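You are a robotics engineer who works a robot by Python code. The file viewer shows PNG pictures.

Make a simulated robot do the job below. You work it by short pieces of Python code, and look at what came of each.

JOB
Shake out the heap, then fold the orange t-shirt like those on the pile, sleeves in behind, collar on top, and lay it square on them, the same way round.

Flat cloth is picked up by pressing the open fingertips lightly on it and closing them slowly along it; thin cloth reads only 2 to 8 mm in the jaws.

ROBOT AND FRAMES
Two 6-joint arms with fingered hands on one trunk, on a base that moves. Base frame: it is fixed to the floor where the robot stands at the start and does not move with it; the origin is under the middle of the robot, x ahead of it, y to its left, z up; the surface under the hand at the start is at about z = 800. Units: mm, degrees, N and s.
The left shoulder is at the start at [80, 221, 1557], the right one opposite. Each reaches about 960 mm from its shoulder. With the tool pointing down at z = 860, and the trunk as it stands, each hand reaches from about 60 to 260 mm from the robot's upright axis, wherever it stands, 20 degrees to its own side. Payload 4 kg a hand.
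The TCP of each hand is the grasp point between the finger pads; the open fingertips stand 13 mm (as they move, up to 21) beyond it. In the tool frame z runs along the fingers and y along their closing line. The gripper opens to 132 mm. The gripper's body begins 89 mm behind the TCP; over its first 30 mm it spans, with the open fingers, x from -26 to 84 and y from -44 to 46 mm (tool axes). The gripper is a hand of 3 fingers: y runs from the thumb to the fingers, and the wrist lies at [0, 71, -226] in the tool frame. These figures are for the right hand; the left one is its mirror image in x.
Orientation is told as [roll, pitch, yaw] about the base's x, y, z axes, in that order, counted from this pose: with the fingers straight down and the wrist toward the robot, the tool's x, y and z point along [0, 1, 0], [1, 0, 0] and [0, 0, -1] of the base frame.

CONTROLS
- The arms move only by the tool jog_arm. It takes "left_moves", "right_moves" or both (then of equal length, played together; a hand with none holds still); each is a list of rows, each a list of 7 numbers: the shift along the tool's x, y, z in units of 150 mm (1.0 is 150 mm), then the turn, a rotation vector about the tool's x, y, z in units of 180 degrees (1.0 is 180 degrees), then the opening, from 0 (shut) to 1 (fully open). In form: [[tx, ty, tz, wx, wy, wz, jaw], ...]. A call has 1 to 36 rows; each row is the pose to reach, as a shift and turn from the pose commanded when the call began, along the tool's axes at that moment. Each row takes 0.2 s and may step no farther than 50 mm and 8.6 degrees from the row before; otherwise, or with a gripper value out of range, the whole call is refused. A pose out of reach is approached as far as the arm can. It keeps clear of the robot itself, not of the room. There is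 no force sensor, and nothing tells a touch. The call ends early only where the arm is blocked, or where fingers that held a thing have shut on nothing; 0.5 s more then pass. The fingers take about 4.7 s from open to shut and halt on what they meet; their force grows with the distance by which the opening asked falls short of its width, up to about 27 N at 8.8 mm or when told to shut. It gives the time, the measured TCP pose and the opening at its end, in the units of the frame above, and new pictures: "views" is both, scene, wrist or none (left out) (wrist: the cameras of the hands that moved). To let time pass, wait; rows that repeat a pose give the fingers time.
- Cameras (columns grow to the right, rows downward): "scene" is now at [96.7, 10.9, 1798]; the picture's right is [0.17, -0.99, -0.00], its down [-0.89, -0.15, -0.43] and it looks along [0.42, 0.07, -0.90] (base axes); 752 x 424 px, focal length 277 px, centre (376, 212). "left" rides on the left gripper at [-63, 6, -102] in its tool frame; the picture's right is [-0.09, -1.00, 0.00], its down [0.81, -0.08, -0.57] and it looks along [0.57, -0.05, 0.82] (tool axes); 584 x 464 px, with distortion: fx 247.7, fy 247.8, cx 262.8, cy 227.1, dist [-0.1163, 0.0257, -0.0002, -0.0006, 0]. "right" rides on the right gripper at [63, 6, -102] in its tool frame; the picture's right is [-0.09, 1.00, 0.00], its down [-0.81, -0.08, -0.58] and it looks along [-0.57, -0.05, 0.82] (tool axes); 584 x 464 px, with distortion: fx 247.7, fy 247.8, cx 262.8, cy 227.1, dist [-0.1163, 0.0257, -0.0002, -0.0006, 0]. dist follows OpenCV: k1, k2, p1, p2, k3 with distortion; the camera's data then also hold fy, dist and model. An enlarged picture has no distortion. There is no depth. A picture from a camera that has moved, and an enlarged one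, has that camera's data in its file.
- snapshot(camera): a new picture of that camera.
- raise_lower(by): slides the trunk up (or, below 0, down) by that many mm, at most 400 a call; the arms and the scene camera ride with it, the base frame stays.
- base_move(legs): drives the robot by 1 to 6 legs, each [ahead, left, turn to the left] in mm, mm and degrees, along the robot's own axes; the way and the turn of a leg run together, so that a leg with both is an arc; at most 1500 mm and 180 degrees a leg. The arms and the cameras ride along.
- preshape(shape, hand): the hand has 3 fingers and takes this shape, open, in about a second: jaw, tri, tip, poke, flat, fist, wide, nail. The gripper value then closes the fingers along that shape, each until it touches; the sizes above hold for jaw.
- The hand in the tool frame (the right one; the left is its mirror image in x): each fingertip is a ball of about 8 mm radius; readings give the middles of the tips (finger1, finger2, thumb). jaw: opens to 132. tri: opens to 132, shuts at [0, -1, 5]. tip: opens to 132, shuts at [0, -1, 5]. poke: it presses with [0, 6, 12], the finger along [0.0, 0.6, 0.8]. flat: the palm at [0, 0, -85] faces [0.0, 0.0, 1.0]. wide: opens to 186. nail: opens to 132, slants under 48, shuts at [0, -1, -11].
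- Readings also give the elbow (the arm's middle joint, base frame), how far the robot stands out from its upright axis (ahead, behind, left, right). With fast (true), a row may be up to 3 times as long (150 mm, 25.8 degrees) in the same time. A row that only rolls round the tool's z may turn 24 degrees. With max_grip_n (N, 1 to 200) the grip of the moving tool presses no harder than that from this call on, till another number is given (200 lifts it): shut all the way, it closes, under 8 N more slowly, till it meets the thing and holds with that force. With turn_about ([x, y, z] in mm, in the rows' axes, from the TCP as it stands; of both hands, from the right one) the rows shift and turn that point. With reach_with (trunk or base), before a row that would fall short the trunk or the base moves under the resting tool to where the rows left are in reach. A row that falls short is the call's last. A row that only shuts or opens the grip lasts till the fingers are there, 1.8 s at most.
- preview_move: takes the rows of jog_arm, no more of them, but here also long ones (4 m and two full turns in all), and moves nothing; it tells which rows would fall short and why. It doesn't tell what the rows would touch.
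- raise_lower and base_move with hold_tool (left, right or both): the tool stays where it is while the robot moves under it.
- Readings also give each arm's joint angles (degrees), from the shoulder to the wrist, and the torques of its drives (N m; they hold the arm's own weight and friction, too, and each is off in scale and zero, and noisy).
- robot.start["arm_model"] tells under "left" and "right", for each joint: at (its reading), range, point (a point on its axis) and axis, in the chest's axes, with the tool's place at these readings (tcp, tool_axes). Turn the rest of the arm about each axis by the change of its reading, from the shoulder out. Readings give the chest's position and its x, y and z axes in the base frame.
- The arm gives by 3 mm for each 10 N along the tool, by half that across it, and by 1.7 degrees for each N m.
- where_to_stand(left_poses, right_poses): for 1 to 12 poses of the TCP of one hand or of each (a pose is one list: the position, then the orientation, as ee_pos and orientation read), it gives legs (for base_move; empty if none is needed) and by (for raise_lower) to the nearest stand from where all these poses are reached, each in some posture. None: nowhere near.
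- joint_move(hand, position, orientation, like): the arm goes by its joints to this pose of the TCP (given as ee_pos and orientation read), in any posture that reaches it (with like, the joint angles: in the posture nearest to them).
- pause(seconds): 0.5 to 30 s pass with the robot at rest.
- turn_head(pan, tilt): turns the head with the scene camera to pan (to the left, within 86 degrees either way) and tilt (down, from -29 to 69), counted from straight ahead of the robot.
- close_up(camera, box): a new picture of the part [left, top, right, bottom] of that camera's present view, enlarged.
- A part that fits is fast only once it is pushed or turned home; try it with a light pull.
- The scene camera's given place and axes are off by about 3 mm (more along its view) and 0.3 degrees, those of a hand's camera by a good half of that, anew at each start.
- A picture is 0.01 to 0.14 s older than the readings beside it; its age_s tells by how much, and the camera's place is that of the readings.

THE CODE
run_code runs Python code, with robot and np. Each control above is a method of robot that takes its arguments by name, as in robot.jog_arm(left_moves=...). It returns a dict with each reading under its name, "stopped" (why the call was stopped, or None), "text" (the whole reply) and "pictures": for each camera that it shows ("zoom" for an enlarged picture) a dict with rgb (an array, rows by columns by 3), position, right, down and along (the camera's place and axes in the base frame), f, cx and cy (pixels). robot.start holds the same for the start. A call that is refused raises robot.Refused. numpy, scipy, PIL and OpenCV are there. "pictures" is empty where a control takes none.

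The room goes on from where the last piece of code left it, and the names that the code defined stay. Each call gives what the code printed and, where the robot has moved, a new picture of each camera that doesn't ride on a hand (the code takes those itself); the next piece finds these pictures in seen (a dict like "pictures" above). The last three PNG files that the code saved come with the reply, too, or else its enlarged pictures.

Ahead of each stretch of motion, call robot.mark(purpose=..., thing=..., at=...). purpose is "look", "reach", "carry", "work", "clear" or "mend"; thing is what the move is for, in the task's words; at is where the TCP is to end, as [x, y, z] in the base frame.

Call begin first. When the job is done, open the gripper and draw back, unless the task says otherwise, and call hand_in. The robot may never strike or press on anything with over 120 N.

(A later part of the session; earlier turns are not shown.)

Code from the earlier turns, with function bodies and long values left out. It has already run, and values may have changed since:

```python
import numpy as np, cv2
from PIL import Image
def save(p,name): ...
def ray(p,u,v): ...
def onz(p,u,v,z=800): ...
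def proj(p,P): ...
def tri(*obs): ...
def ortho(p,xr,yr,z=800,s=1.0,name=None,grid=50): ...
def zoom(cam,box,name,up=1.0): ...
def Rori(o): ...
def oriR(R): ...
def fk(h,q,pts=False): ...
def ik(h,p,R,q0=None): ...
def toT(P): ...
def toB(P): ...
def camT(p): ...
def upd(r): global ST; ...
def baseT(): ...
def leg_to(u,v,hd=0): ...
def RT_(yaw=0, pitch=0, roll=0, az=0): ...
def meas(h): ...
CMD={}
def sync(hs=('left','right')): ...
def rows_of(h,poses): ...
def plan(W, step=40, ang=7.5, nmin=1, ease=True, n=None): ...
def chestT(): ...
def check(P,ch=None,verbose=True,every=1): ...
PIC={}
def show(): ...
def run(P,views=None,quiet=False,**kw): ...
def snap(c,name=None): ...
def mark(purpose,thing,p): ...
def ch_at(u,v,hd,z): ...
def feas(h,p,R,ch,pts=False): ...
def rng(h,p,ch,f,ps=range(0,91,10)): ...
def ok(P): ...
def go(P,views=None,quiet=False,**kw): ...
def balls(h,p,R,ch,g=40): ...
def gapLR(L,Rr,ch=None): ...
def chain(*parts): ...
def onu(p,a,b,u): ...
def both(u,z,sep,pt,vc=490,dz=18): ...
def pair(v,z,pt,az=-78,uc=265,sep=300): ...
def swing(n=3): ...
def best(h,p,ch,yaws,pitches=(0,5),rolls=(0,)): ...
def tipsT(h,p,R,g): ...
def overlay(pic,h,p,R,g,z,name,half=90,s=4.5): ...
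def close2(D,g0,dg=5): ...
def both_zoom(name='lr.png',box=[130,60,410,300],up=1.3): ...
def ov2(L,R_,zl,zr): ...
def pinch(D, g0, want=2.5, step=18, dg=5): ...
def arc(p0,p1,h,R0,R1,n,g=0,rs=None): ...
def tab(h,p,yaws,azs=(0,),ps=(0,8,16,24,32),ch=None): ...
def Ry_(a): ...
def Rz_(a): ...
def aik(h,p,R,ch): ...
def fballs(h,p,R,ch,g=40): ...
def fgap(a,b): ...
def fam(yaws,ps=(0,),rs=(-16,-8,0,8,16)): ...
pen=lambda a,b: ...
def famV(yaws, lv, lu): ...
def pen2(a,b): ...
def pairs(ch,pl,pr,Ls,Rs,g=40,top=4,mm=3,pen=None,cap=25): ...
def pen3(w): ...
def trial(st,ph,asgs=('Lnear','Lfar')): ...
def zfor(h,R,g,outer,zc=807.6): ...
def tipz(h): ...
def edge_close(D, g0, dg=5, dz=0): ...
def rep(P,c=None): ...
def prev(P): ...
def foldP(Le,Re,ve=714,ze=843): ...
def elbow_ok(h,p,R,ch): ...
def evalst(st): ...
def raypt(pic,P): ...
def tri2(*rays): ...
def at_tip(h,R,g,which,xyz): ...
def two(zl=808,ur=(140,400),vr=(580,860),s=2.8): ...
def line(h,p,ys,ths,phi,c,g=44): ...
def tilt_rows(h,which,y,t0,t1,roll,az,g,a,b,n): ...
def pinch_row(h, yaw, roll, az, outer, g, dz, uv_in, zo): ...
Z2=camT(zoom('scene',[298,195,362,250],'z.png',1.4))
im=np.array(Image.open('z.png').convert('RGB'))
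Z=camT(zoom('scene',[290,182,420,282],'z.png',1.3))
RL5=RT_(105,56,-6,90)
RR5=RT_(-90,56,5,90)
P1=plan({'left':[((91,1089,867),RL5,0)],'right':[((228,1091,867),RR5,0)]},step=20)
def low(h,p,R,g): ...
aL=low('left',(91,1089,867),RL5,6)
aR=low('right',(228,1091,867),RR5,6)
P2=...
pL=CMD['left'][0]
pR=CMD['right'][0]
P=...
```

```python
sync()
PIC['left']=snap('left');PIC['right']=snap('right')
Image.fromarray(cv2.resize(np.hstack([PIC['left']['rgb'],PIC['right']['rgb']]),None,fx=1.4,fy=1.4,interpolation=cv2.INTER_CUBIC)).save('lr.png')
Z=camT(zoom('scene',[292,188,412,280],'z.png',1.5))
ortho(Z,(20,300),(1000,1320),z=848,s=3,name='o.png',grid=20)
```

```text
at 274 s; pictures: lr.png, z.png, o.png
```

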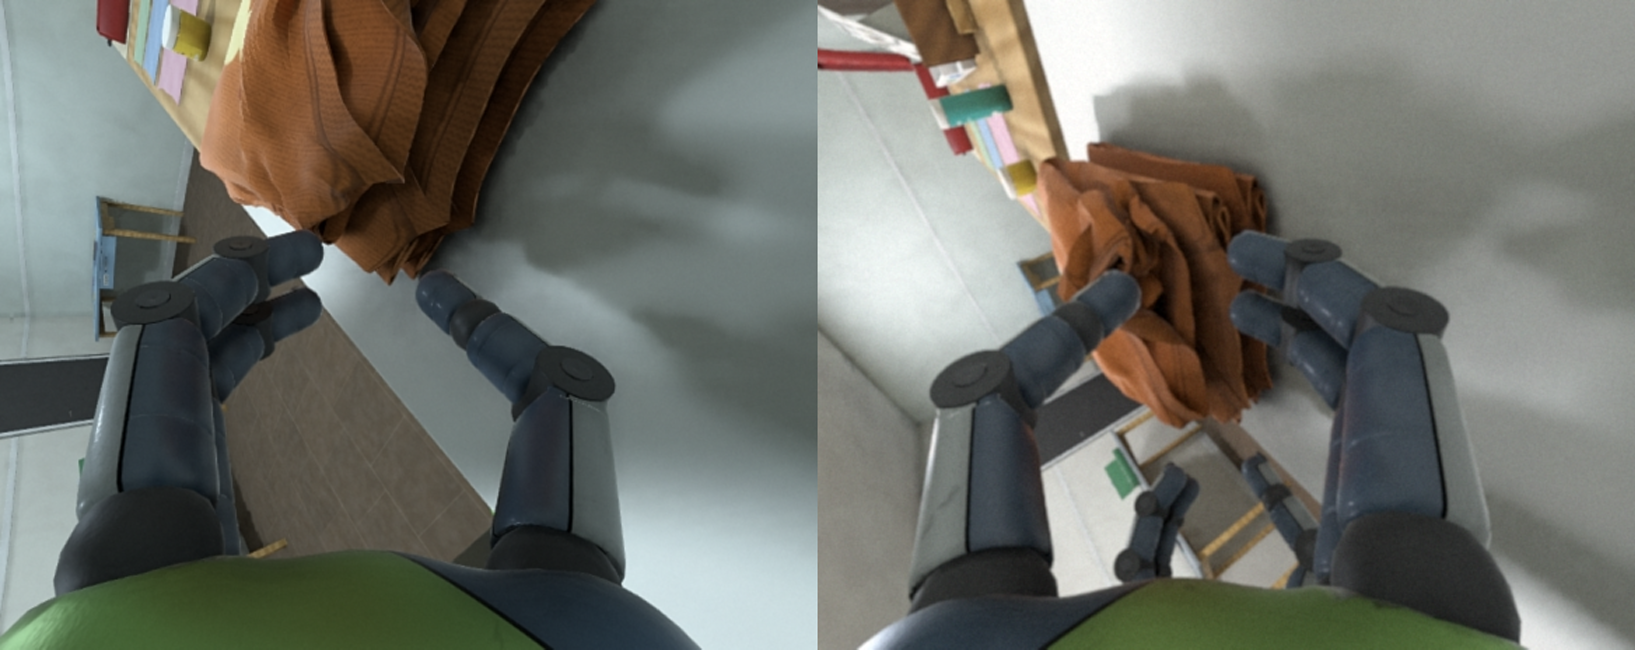

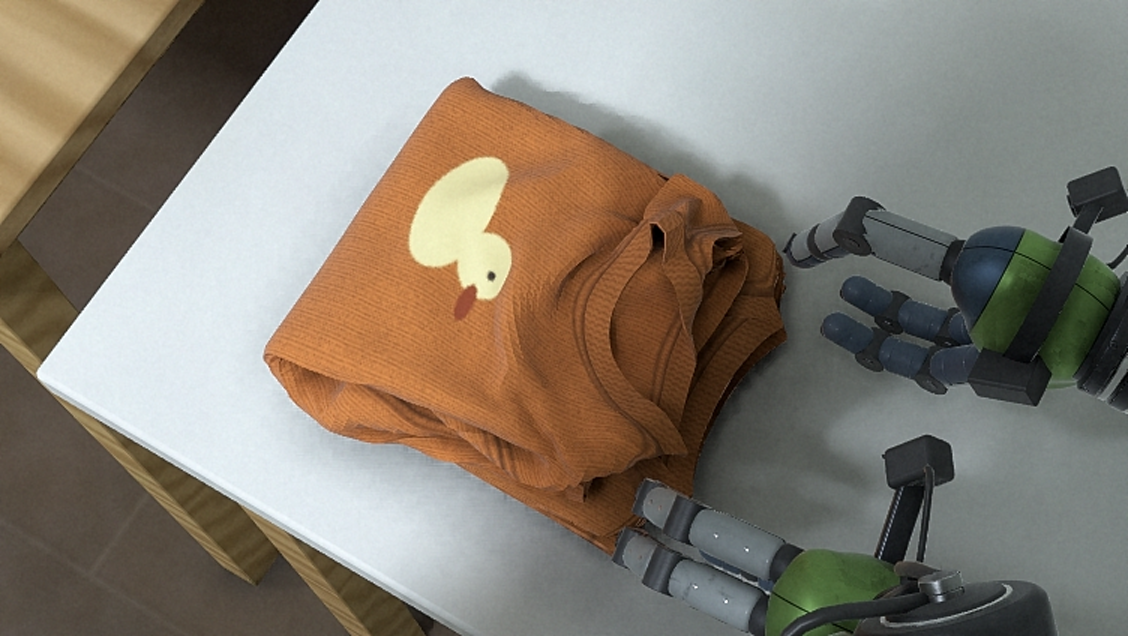

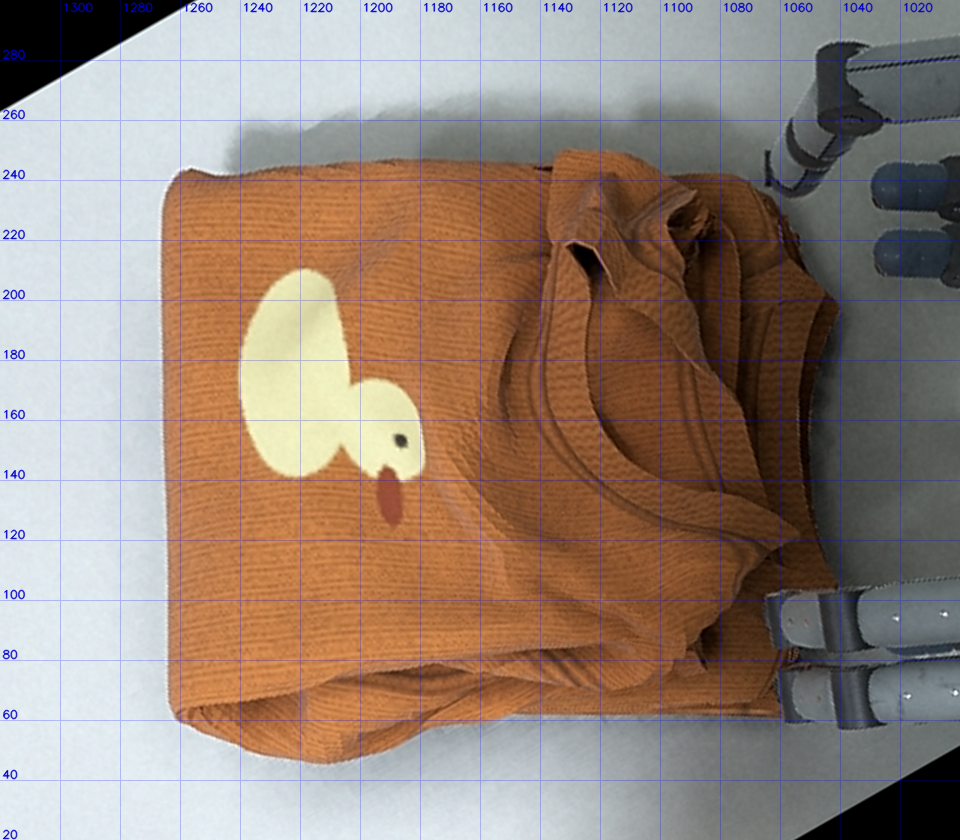

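```python
ZS=camT(zoom('scene',[345,208,390,250],'zs.png',1.6))
ZR=camT(zoom('right',[135,95,335,310],'zr.png',1.8))
ZL=camT(zoom('left',[130,0,430,210],'zl.png',1.5))
print(PIC['right']['position'],PIC['left']['position'])
```

```text
[299.95467027 946.79664437 920.3       ] [134.0669909  956.89257597 952.2       ]
at 274 s; pictures: zs.png, zr.png, zl.png
```

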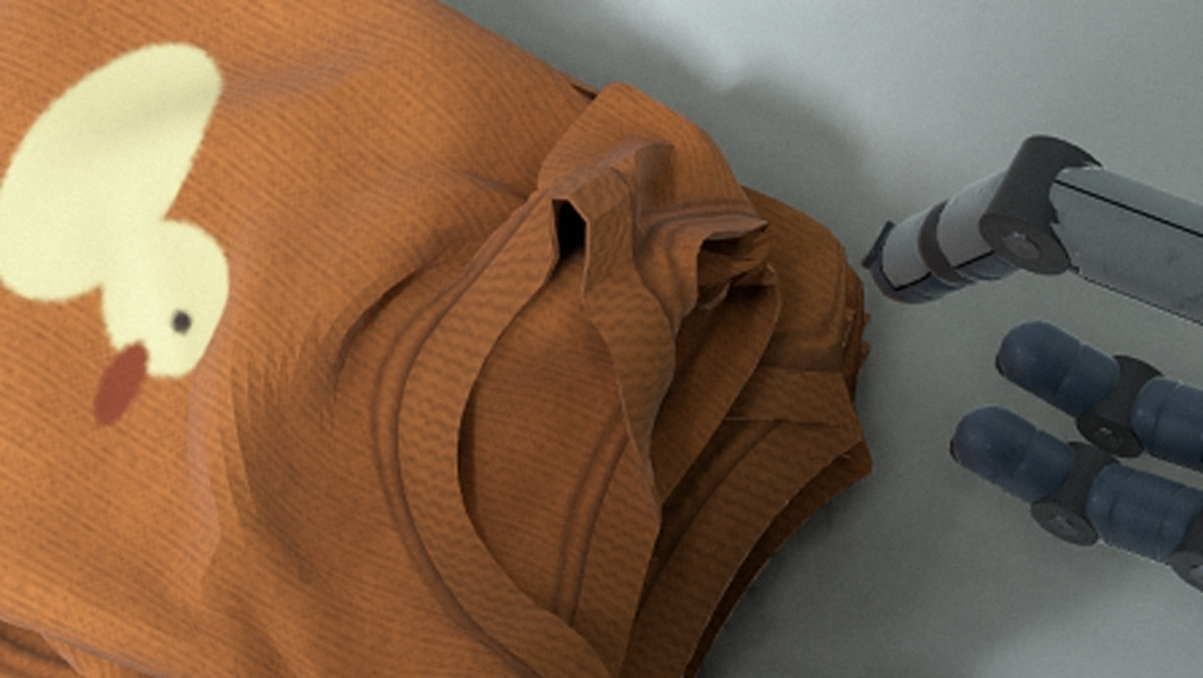

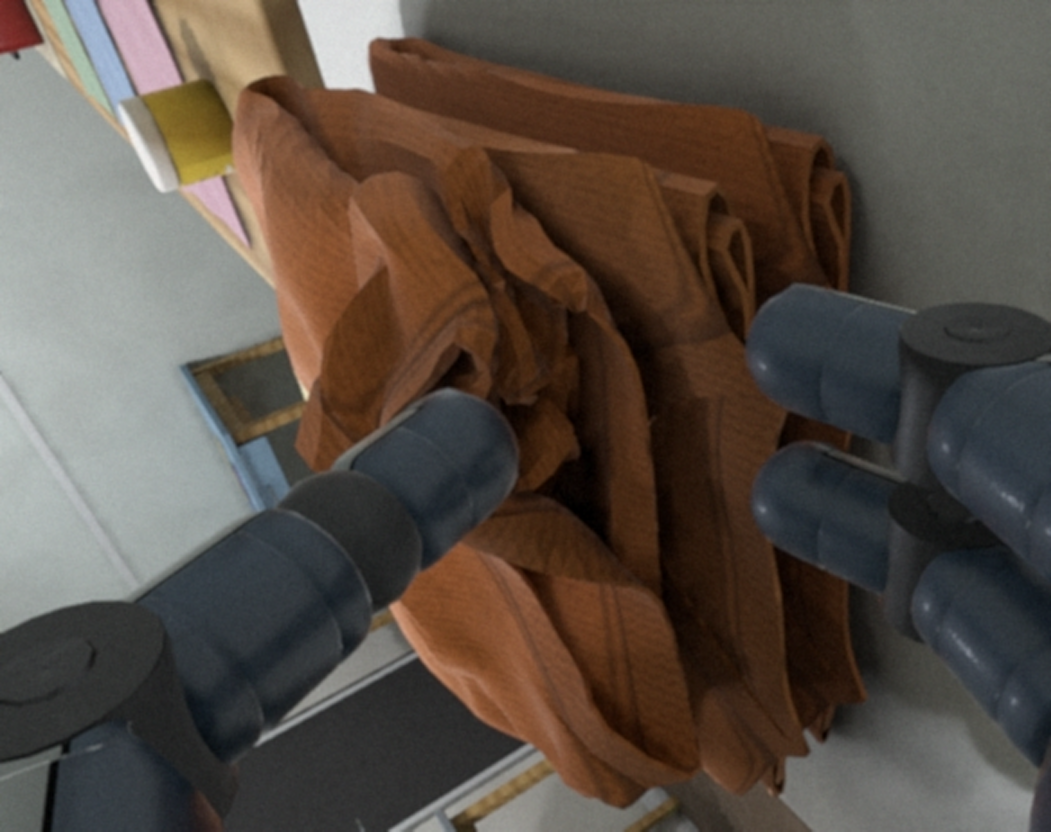

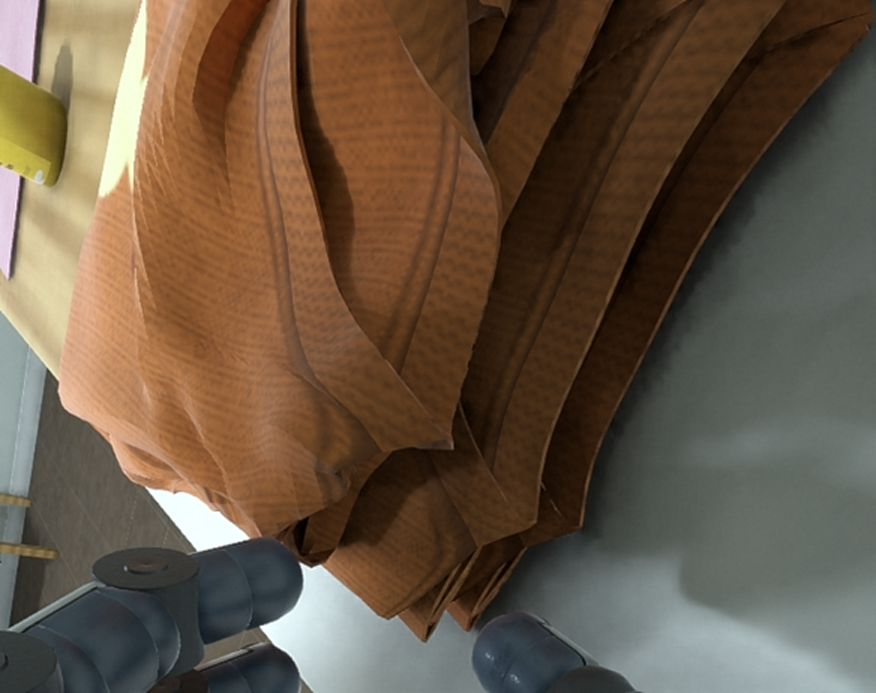

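```python
print('tip',tri((ZS,560/1.6,200/1.6),(ZR,297/1.8,440/1.8)))
print('tip2',tri((ZS,586/1.6,222/1.6),(ZR,314/1.8,468/1.8)))
print('shoulder hump',tri((ZS,645/1.6,143/1.6),(ZR,385/1.8,265/1.8)))
print('shoulder corner',tri((ZS,612/1.6,84/1.6),(ZR,375/1.8,176/1.8)))
print('seam fold',tri((ZS,762/1.6,224/1.6),(ZR,494/1.8,345/1.8)))
print('near tip',tri((Z,686/1.5,453/1.5),(ZL,452/1.5,447/1.5)))
print('near tip R',tri((Z,686/1.5,453/1.5),(ZR,695/1.8,777/1.8)))
print('fold far corner',tri((Z,467/1.5,78/1.5),(ZR,258/1.8,82/1.8)))
print('beak',tri((Z,458/1.5,318/1.5),(ZL,113/1.5,192/1.5)))
print('pile top tip near',onz(ZL,536/1.5,522/1.5,826),'bottom',onz(ZL,584/1.5,526/1.5,808))
```

```text
tip (array([ 202.58249168, 1117.92511337,  898.93932716]), [array([-0. , -7.4]), array([5.3, 4.4])])
tip2 (array([ 200.22234175, 1110.30573988,  899.32975244]), [array([-0.1, -5.5]), array([4. , 3.3])])
shoulder hump (array([ 232.1330028 , 1115.24080375,  871.52245284]), [array([ 0.3, -4.3]), array([3.2, 3.1])])
shoulder corner (array([ 243.79337782, 1130.44568462,  863.60203408]), [array([ 0.5, -4.1]), array([3., 3.])])
seam fold (array([ 227.13253928, 1083.33672183,  867.79611629]), [array([0.6, 3.1]), array([-2.7, -2.4])])
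near tip (array([ 121.20233893, 1052.99669646,  855.63488392]), [array([ 0.2, -1.6]), array([0.2, 4. ])])
near tip R (array([ 120.11244854, 1052.868694  ,  857.07849653]), [array([-0.4, -0.9]), array([1.3, 1.2])])
fold far corner (array([ 242.24799316, 1257.95560073,  851.11560719]), [array([ 0.4, -1.4]), array([1.6, 1.7])])
beak (array([ 127.31999931, 1178.07524256,  884.75019973]), [array([  6.5, -13.3]), array([ 2.6, 31.9])])
pile top tip near [ 113.85295974 1048.41657141  826.        ] bottom [ 116.21371638 1047.94955953  808.        ]
at 274 s; pictures: none, as the robot has not moved
```

```python
mark('reach','collar of the orange t-shirt',(209,1115,888))
pL,RL,_=CMD['left'];pR,RR,_=CMD['right']
RRt=RT_(-90,14,0,90)
P=plan({'right':[((228,1030,900),RT_(-90,48,4,90),34),((214,1085,935),RT_(-90,26,2,90),36),((209,1114,918),RRt,38)],
        'left':[((78,1020,895),RT_(103,50,-6,90),33),((62,1010,925),RT_(100,38,-6,90),33),((55,1010,940),RT_(98,30,-6,90),33)]},step=28)
rep(P)
go(P,views='both')
ZR=camT(zoom('right',[135,95,375,335],'zr.png',1.8))
ZS=camT(zoom('scene',[330,190,400,255],'zs.png',1.4))
```

```text
n 7 gap [35, 35, 38, 34, 27, 24, 23]
 marginL [31, 29, 28, 28, 28, 28, 26]
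 marginR [46, 51, 56, 52, 51, 46, 42]
left [  54.4 1010.7  939.7] cmd-meas [ 0.6 -0.7  0.3] gap 32.1 tips [[-12.5, 24.9, 5.1], [12.4, 24.3, 5.2], [-0.3, -25.9, 3.8]] q [-53.3, -20.6, 0.0, 121.4, 2.5, -86.3, 128.0] tq [-1.11, 2.12, -0.68, 7.58, 0.0, 0.16, -0.02]
right [ 208.4 1114.7  917.7] cmd-meas [ 0.6 -0.7  0.3] gap 36.9 tips [[12.2, 25.8, 5.5], [-11.9, 27.6, 4.9], [0.1, -27.7, 3.9]] q [-31.9, 2.2, 0.0, 92.1, 37.9, -53.9, 130.7] tq [-1.02, 9.86, 0.54, 7.18, 0.42, 0.53, -0.02]
base [-186.2  859.4   20.2] chest z 1505.8 t 276.0
at 276 s; pictures: scene, zr.png, zs.png
```

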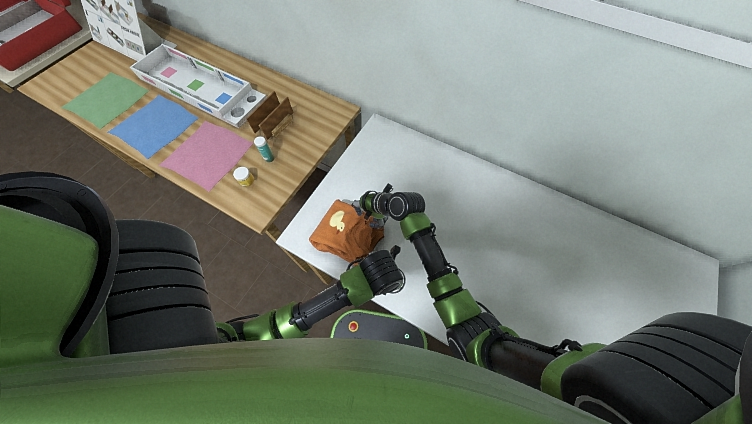

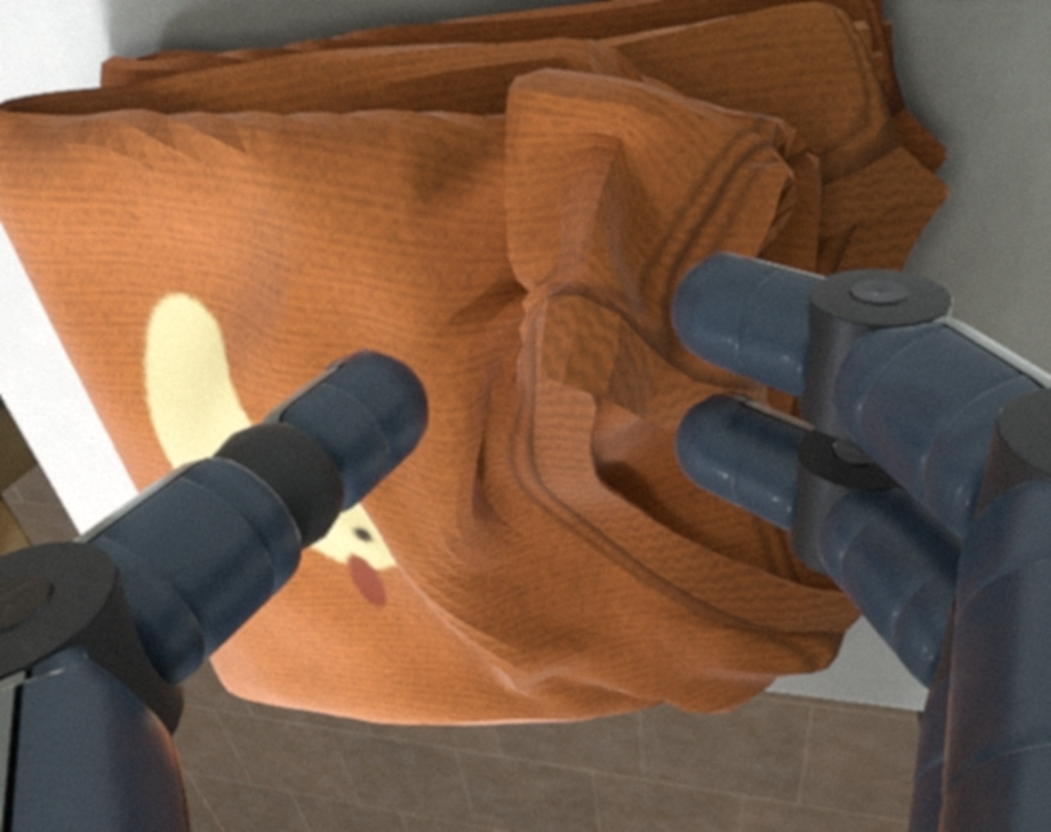

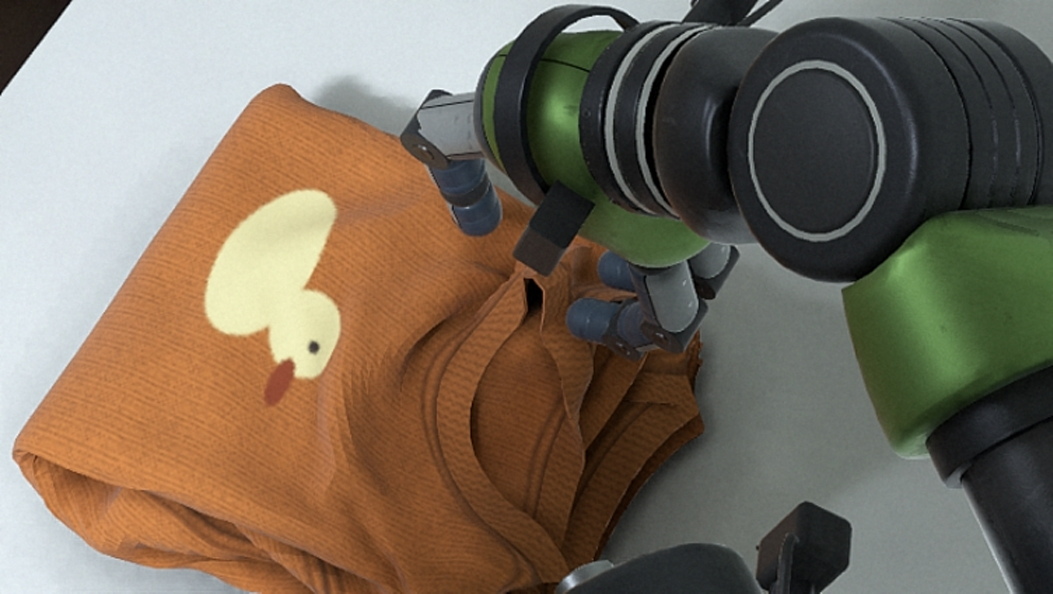

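```python
print('tip',tri((ZS,526/1.4,280/1.4),(ZR,541/1.8,380/1.8)))
print('tip b',tri((ZS,542/1.4,291/1.4),(ZR,598/1.8,398/1.8)))
print('eye',tri((ZS,314/1.4,347/1.4),(ZR,362/1.8,534/1.8)))
print('near tip',tri((Z,686/1.5,453/1.5),(ZR,868/1.8,612/1.8)))
print('duck tail',tri((ZS,325/1.4,194/1.4),(ZR,188/1.8,294/1.8)))
print('sh corner',tri((Z,675/1.5,176/1.5),(ZR,520/1.8,76/1.8)))
```

```text
tip (array([ 200.95299105, 1120.01981756,  895.64468644]), [array([-4.5, -3.2]), array([ 9. , -0.4])])
tip b (array([ 198.98100357, 1110.80471091,  897.72626967]), [array([-2.5, -1.5]), array([ 4.9, -0.5])])
eye (array([ 144.88002946, 1177.36783999,  879.74201756]), [array([-2.4, -2.8]), array([4.5, 0.2])])
near tip (array([ 118.09662888, 1053.74920885,  861.50616974]), [array([-3. , -0.9]), array([ 5.4, -0.9])])
duck tail (array([ 203.74914786, 1210.95046635,  869.42839674]), [array([-1.4, -2.9]), array([4.7, 1.2])])
sh corner (array([ 243.75147243, 1131.6002349 ,  857.81707159]), [array([-0.5, -0.5]), array([ 1.7, -0. ])])
at 276 s; pictures: none, as the robot has not moved
```

```python
pt=np.array([208,1115,889.])
P=chain(lambda:plan({'right':[(pt,RRt,30)]},step=15),lambda:{'right':[(pt,RRt,g) for g in(24,18,12,6,0,0)]})
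go(P,views='wrist')
ZR=camT(zoom('right',[135,95,375,335],'zr.png',1.8))
```

```text
left [  54.7 1011.   940.1] cmd-meas [ 0.3 -1.  -0.1] gap 32.1 tips [[-12.5, 24.9, 5.1], [12.4, 24.3, 5.2], [-0.3, -25.9, 3.8]] q [-53.2, -20.5, 0.0, 121.4, 2.4, -86.4, 127.9] tq [-0.88, 1.66, -0.64, 8.17, -0.03, 0.08, 0.04]
right [ 207.9 1116.2  888.7] cmd-meas [ 0.1 -1.2  0.3] gap 9.9 tips [[12.1, 8.0, 3.5], [-12.9, 7.6, 3.2], [-0.6, -2.8, -2.3]] q [-32.1, 2.7, 0.0, 86.7, 40.4, -49.9, 126.8] tq [-0.37, 9.65, 0.34, 7.68, 0.47, 0.42, -0.07]
base [-186.2  859.4   20.2] chest z 1505.8 t 278.8
at 279 s; pictures: scene, zr.png
```

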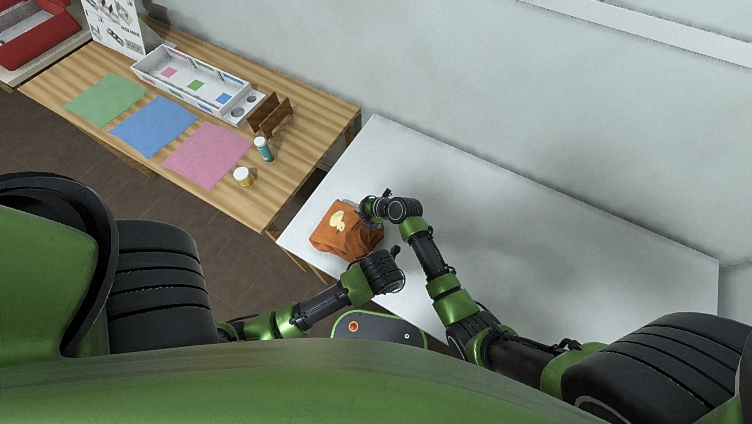

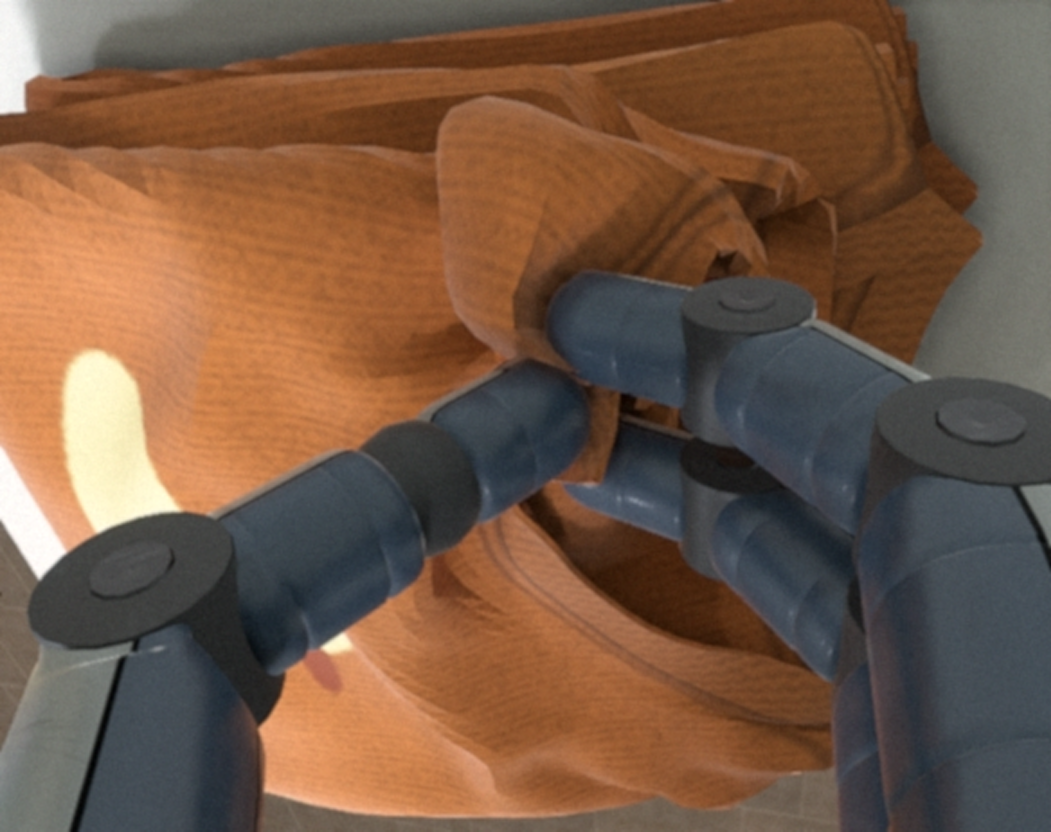

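```python
mark('work','collar of the orange t-shirt',(219,1064,866))
P=plan({'right':[((211,1098,896),RT_(-90,22,1,90),0),((216,1074,884),RT_(-88,36,2,90),0),((219,1063,866),RT_(-86,45,3,90),0)]},step=14)
P['left']=[CMD['left']]*len(P['right']);rep(P);del P['left']
go(P,views='wrist')
Image.fromarray(cv2.resize(PIC['right']['rgb'],None,fx=1.6,fy=1.6,interpolation=cv2.INTER_CUBIC)).save('r.png')
Z=camT(zoom('scene',[292,188,412,280],'z.png',1.5))
ortho(Z,(20,300),(1000,1320),z=856,s=3,name='o.png',grid=20)
```

```text
n 6 gap [23, 25, 37, 60, 74, 81]
 marginL [26, 26, 26, 26, 26, 26]
 marginR [50, 58, 60, 60, 55, 51]
left [  54.7 1010.7  940.1] cmd-meas [ 0.3 -0.7 -0.1] gap 32.1 tips [[-12.5, 24.9, 5.1], [12.4, 24.3, 5.2], [-0.3, -25.9, 3.8]] q [-53.2, -20.5, 0.0, 121.4, 2.5, -86.4, 127.9] tq [-0.7, 1.49, -1.31, 7.41, -0.04, 0.01, 0.0]
right [ 218.7 1063.6  866.1] cmd-meas [ 0.3 -0.6 -0.1] gap 7.8 tips [[12.1, 8.0, 3.5], [-12.9, 7.6, 3.2], [0.2, -1.9, -1.1]] q [-13.0, -4.0, 0.0, 73.9, 95.9, -60.8, 69.4] tq [0.07, 6.59, 0.21, 6.07, 0.74, -0.33, -0.1]
base [-186.2  859.4   20.2] chest z 1505.8 t 280.9
at 281 s; pictures: scene, r.png, z.png, o.png
```

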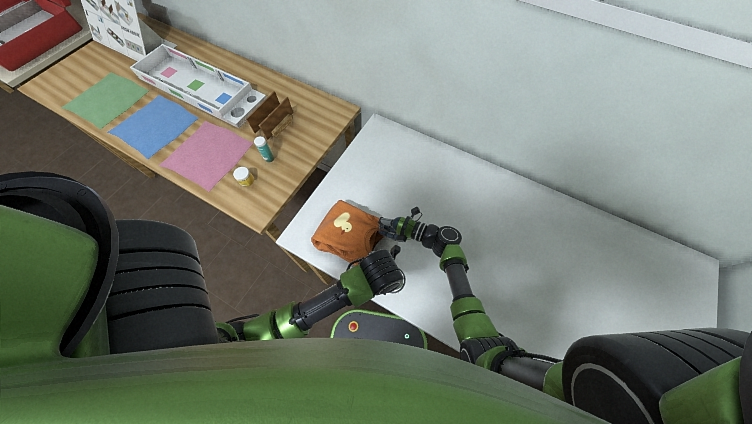

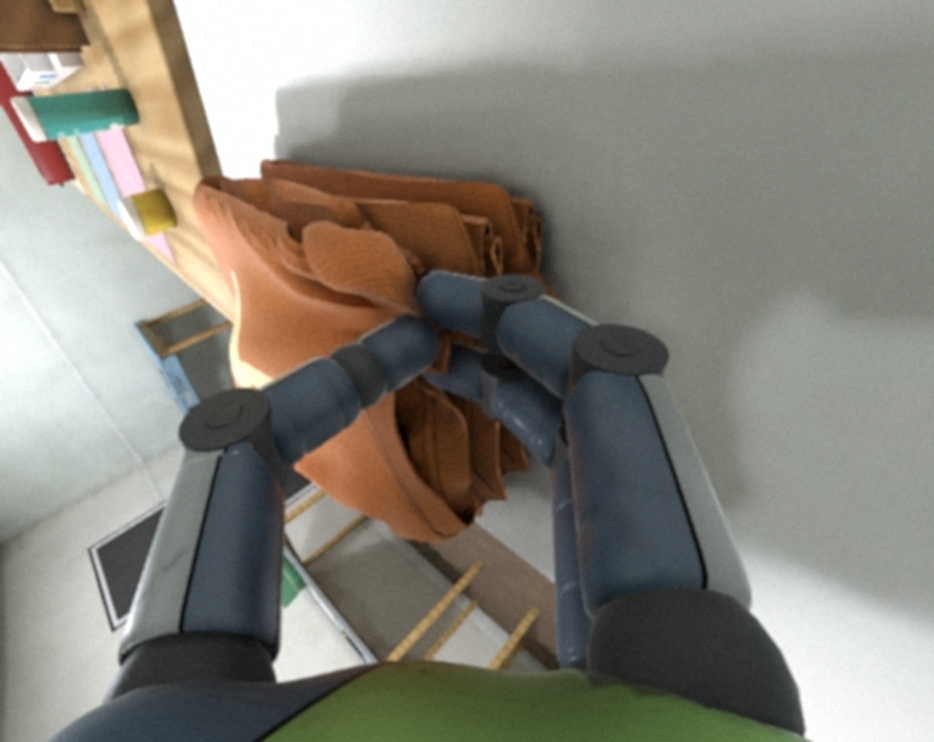

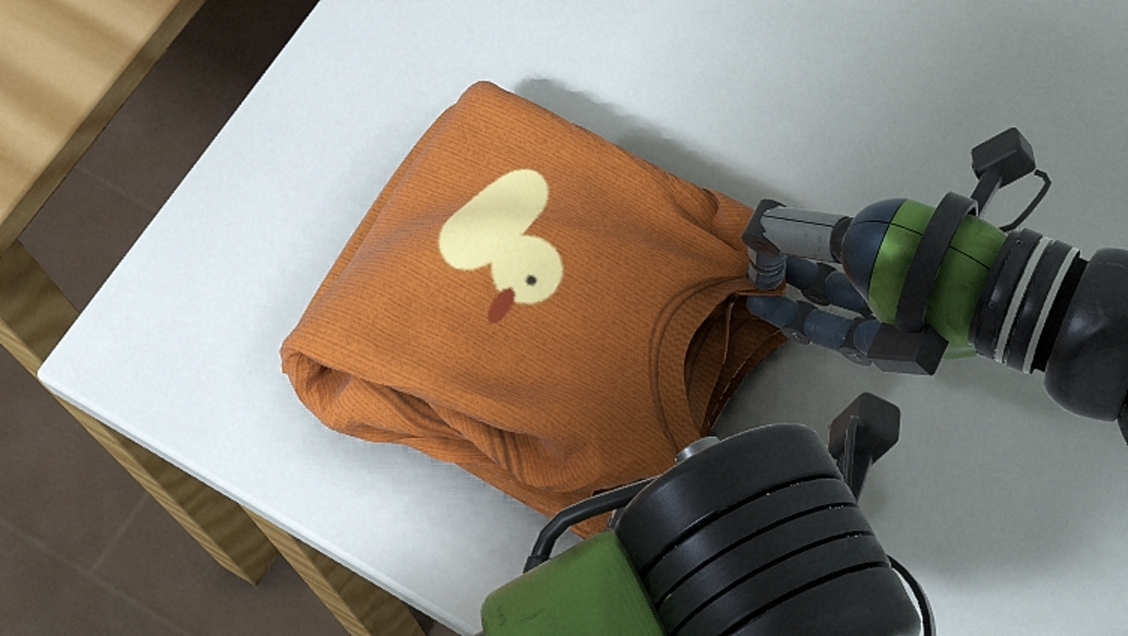

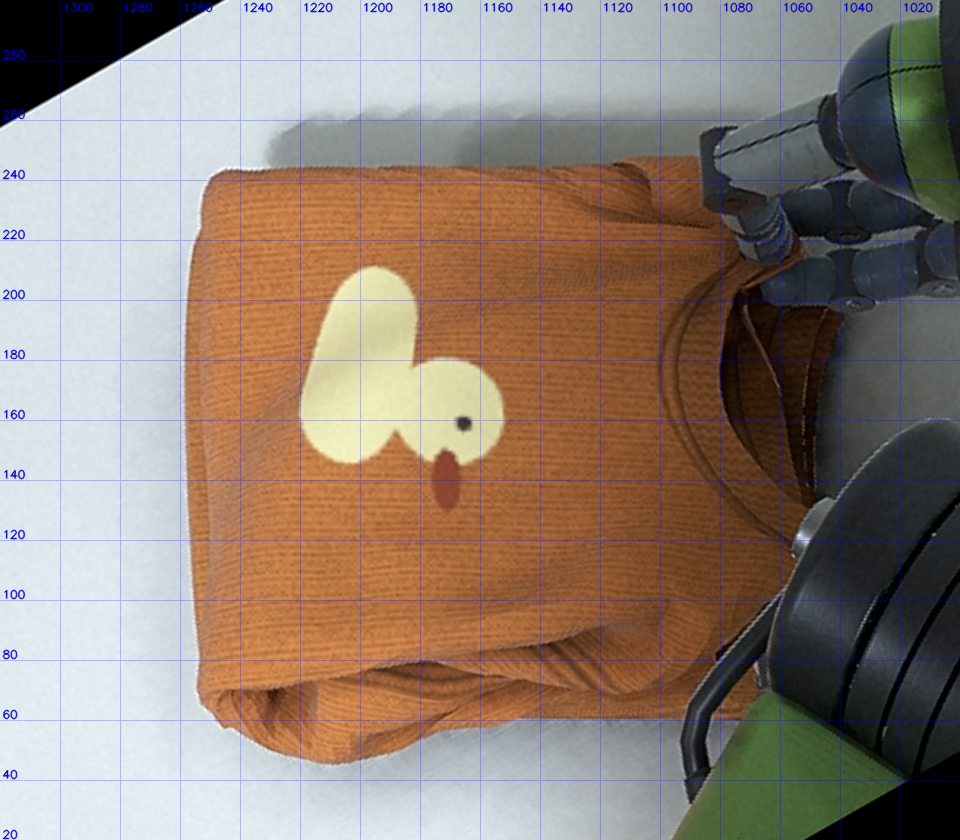

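```python
RR6=RT_(-86,48,3,90)
P1=plan({'right':[((221,1069,860),RR6,0)]},step=10)
aR=low('right',(221,1069,860),RR6,8)
P2={'right':[(at_tip('right',RR6,g,'fingers',aR+[0,-dv,-dz]),RR6,g) for g,dv,dz in[(15,0,2),(22,1,3),(28,4,4)]]}
go(chain(P1,P2),quiet=True)
mark('clear','collar of the orange t-shirt',(235,1005,905))
pR=CMD['right'][0]
P=plan({'right':[(pR+[2,-25,0],RR6,30),(pR+[6,-52,10],RR6,30),(pR+[14,-64,42],RT_(-86,42,3,90),30)]},step=22)
try: go(P,views='wrist')
except RuntimeError as e: print(e);sync()
PIC['left']=snap('left');PIC['right']=snap('right')
Image.fromarray(cv2.resize(np.hstack([PIC['left']['rgb'],PIC['right']['rgb']]),None,fx=1.4,fy=1.4,interpolation=cv2.INTER_CUBIC)).save('lr.png')
Z=camT(zoom('scene',[292,188,412,280],'z.png',1.5))
ortho(Z,(20,300),(1000,1320),z=856,s=3,name='o.png',grid=20)
```

```text
left [  54.8 1010.5  940.2] cmd-meas [ 0.2 -0.5 -0.2] gap 32.1 tips [[-12.5, 24.9, 5.1], [12.4, 24.3, 5.2], [-0.3, -25.9, 3.8]] q [-53.2, -20.5, 0.0, 121.4, 2.4, -86.4, 127.9] tq [-0.66, 1.58, -0.77, 7.62, 0.04, 0.16, -0.03]
right [ 234.6 1008.2  905.1] cmd-meas [-0.1 -0.6  0.3] gap 28.5 tips [[12.2, 23.0, 5.0], [-12.0, 22.3, 6.0], [0.1, -23.4, 4.1]] q [-3.8, -8.5, 0.0, 87.2, 85.9, -68.8, 81.0] tq [-0.98, 5.42, 0.34, 6.42, 1.05, -0.14, -0.11]
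base [-186.2  859.4   20.2] chest z 1505.8 t 284.0
at 284 s; pictures: scene, lr.png, z.png, o.png
```

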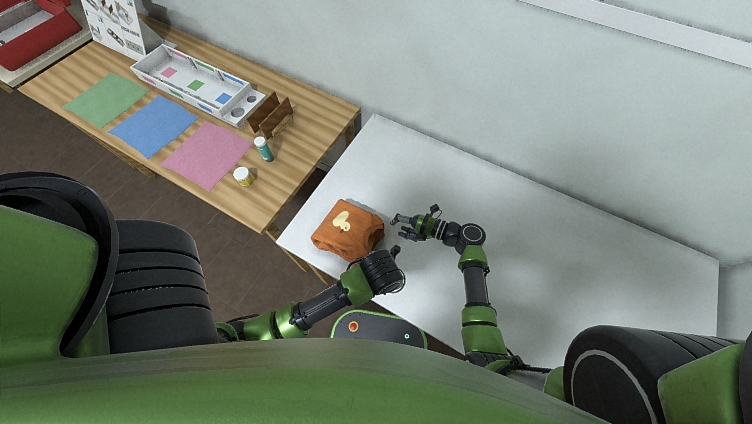

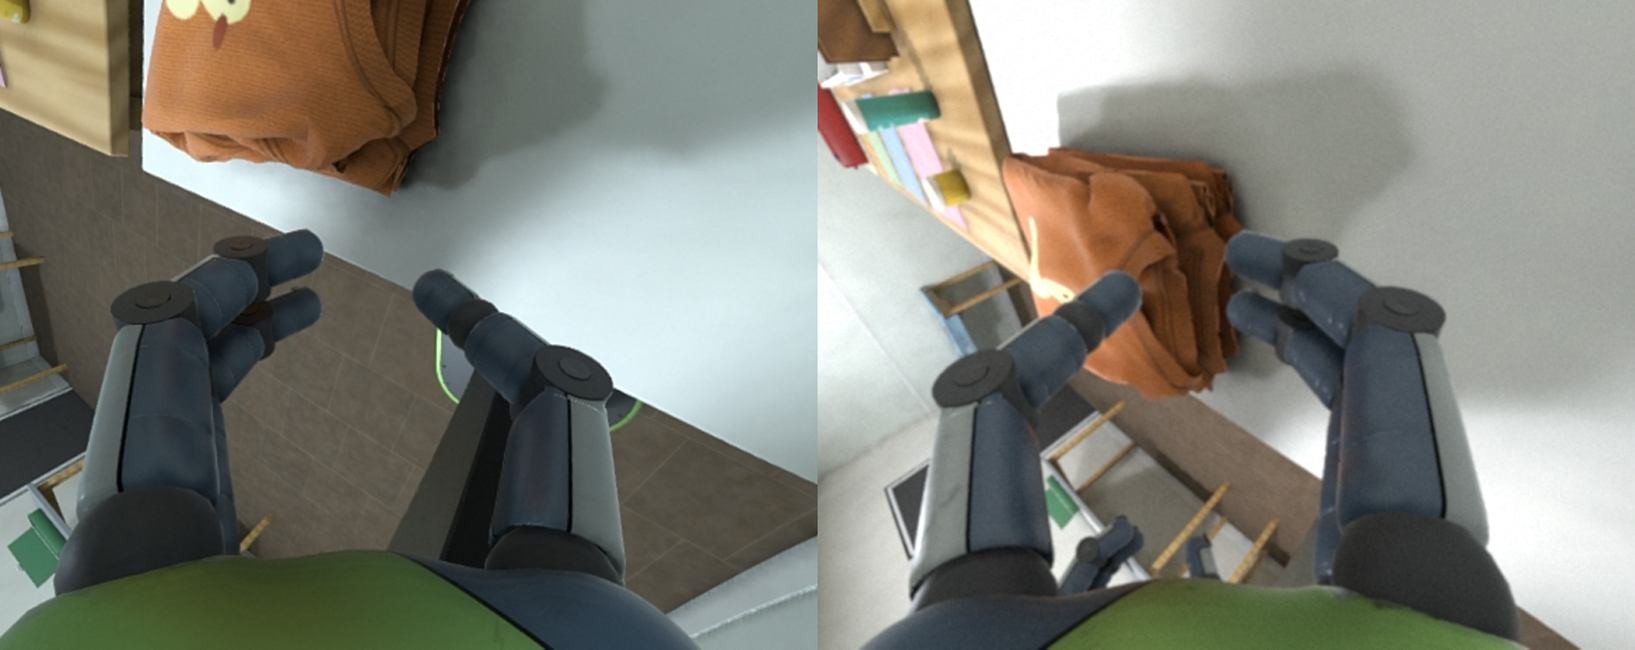

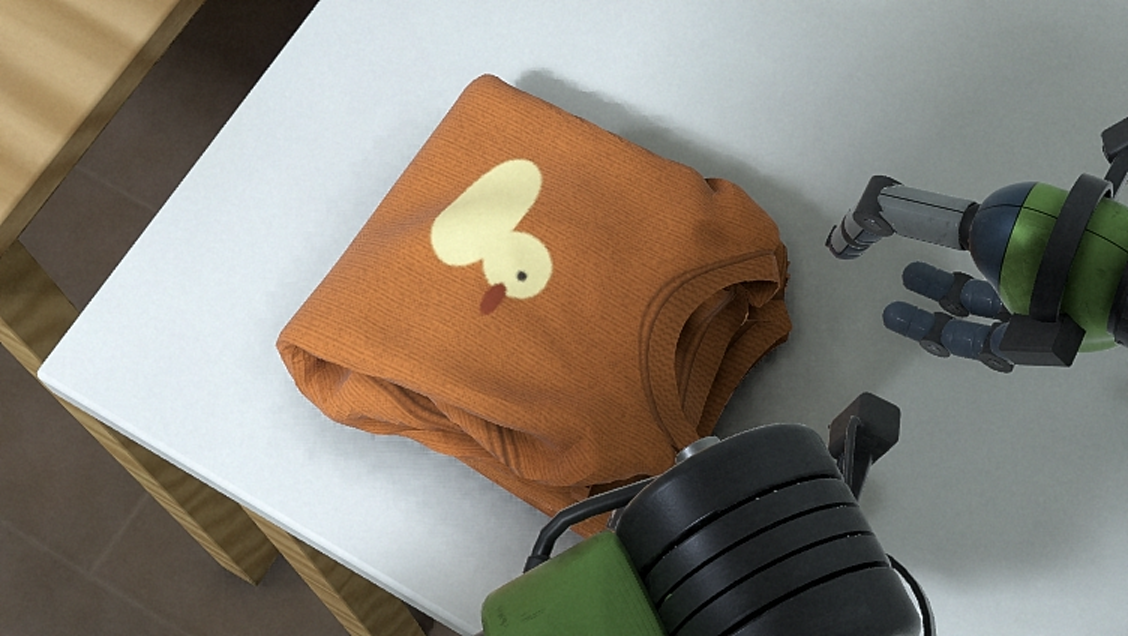

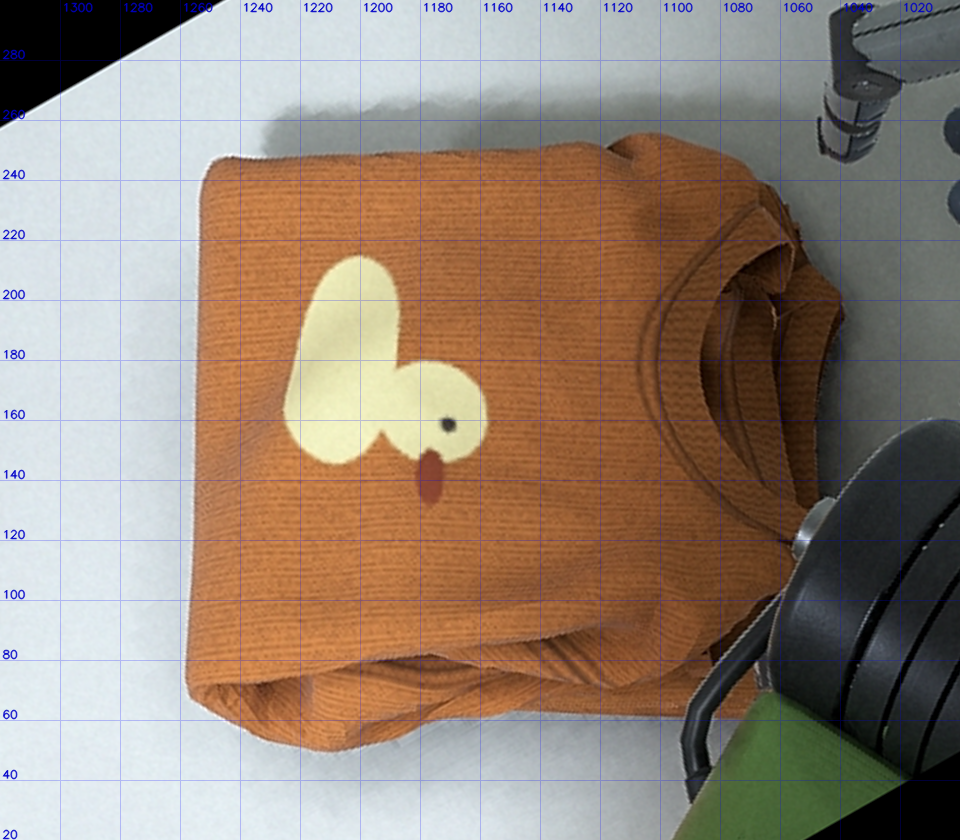

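```python
ZL=camT(zoom('left',[85,0,345,160],'zl.png',1.7))
ZR=camT(zoom('right',[115,90,335,300],'zr.png',1.8))
print(ZL['position'],ZR['position'])
```

```text
[ 106.55601118  971.15251968 1042.        ] [302.70334347 939.19764472 977.        ]
at 284 s; pictures: zl.png, zr.png
```

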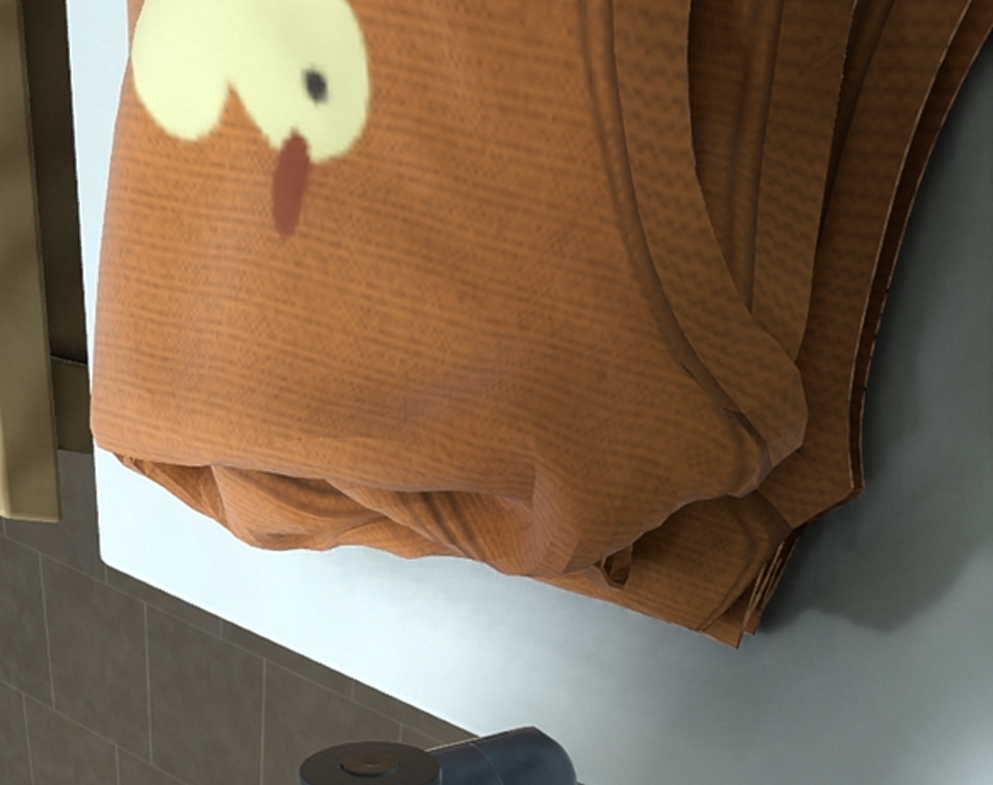

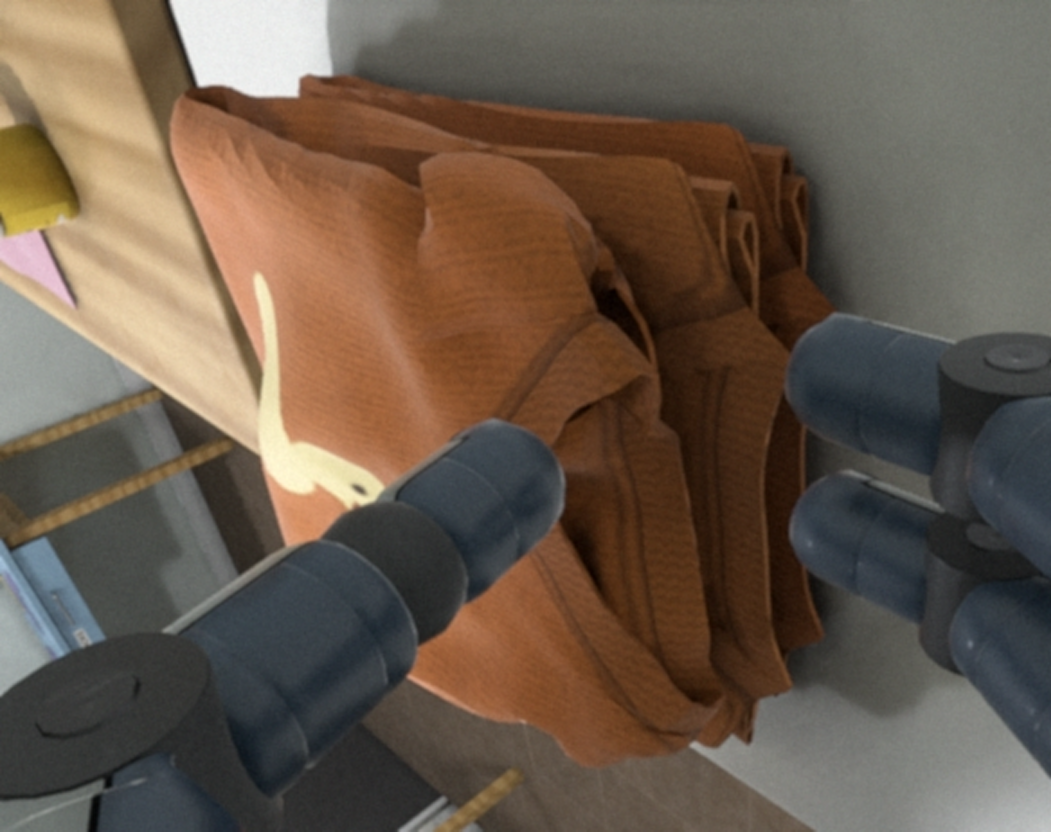

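```python
def T3(n,*o):
    X,e=tri(*o);print(n,X.round(1),[x.tolist() for x in e])
T3('eye',(Z,522/1.5,276/1.5),(ZL,315/1.7,85/1.7),(ZR,359/1.8,490/1.8))
T3('beak',(Z,483/1.5,314/1.5),(ZL,285/1.7,239/1.7))
T3('notch',(Z,483/1.5,260/1.5),(ZL,232/1.7,82/1.7))
T3('tail',(Z,527/1.5,160/1.5),(ZR,260/1.8,273/1.8))
T3('near fold corner',(Z,278/1.5,346/1.5),(ZL,94/1.7,436/1.7))
T3('far fold corner',(Z,486/1.5,75/1.5),(ZR,190/1.8,92/1.8))
T3('far neck tip',(Z,778/1.5,280/1.5),(ZR,650/1.8,377/1.8))
T3('near neck tip',(ZL,806/1.7,425/1.7),(ZR,722/1.8,697/1.8))
T3('pile top near tip',(ZL,853/1.7,492/1.7),(ZR,791/1.8,688/1.8))
T3('pile bottom near tip',(ZL,863/1.7,492/1.7),(ZR,822/1.8,636/1.8))
T3('pile top near shoulder',(ZL,738/1.7,647/1.7),(ZR,750/1.8,742/1.8))
print('pile far tips',onz(ZR,786/1.8,350/1.8,826).round(1),onz(ZR,834/1.8,311/1.8,808).round(1))
print('pile far shoulder',onz(ZR,680/1.8,165/1.8,828).round(1),onz(ZR,735/1.8,126/1.8,810).round(1))
```

```text
eye [ 154.2 1164.4  877.7] [[0.5, -2.7], [-0.4, 3.6], [2.4, 1.2]]
beak [ 127.  1169.2  879.3] [[0.7, -1.8], [1.2, 4.7]]
notch [ 150.6 1183.7  881.3] [[1.2, -2.1], [1.3, 6.8]]
tail [ 210.3 1198.   871.6] [[0.0, -1.9], [2.6, 2.1]]
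near fold corner [  68.7 1249.8  873.1] [[1.6, -6.2], [5.2, 10.8]]
far fold corner [ 248.4 1249.6  853.4] [[0.3, -1.9], [2.6, 2.4]]
far neck tip [ 218.4 1056.6  861.4] [[-0.0, -0.1], [0.3, 0.1]]
near neck tip [ 122.4 1049.5  850.7] [[-0.1, -0.0], [0.1, 0.0]]
pile top near tip [ 113.8 1042.1  829.8] [[-0.1, -0.0], [0.1, 0.0]]
pile bottom near tip [ 115.2 1046.7  808.4] [[-0.1, -0.1], [0.2, 0.0]]
pile top near shoulder [  72.  1061.1  824.6] [[0.3, 0.2], [-0.2, -0.1]]
pile far tips [ 212.5 1049.6  826. ] [ 215.3 1049.4  808. ]
pile far shoulder [ 247.9 1076.9  828. ] [ 252.  1076.5  810. ]
at 284 s; pictures: none, as the robot has not moved
```

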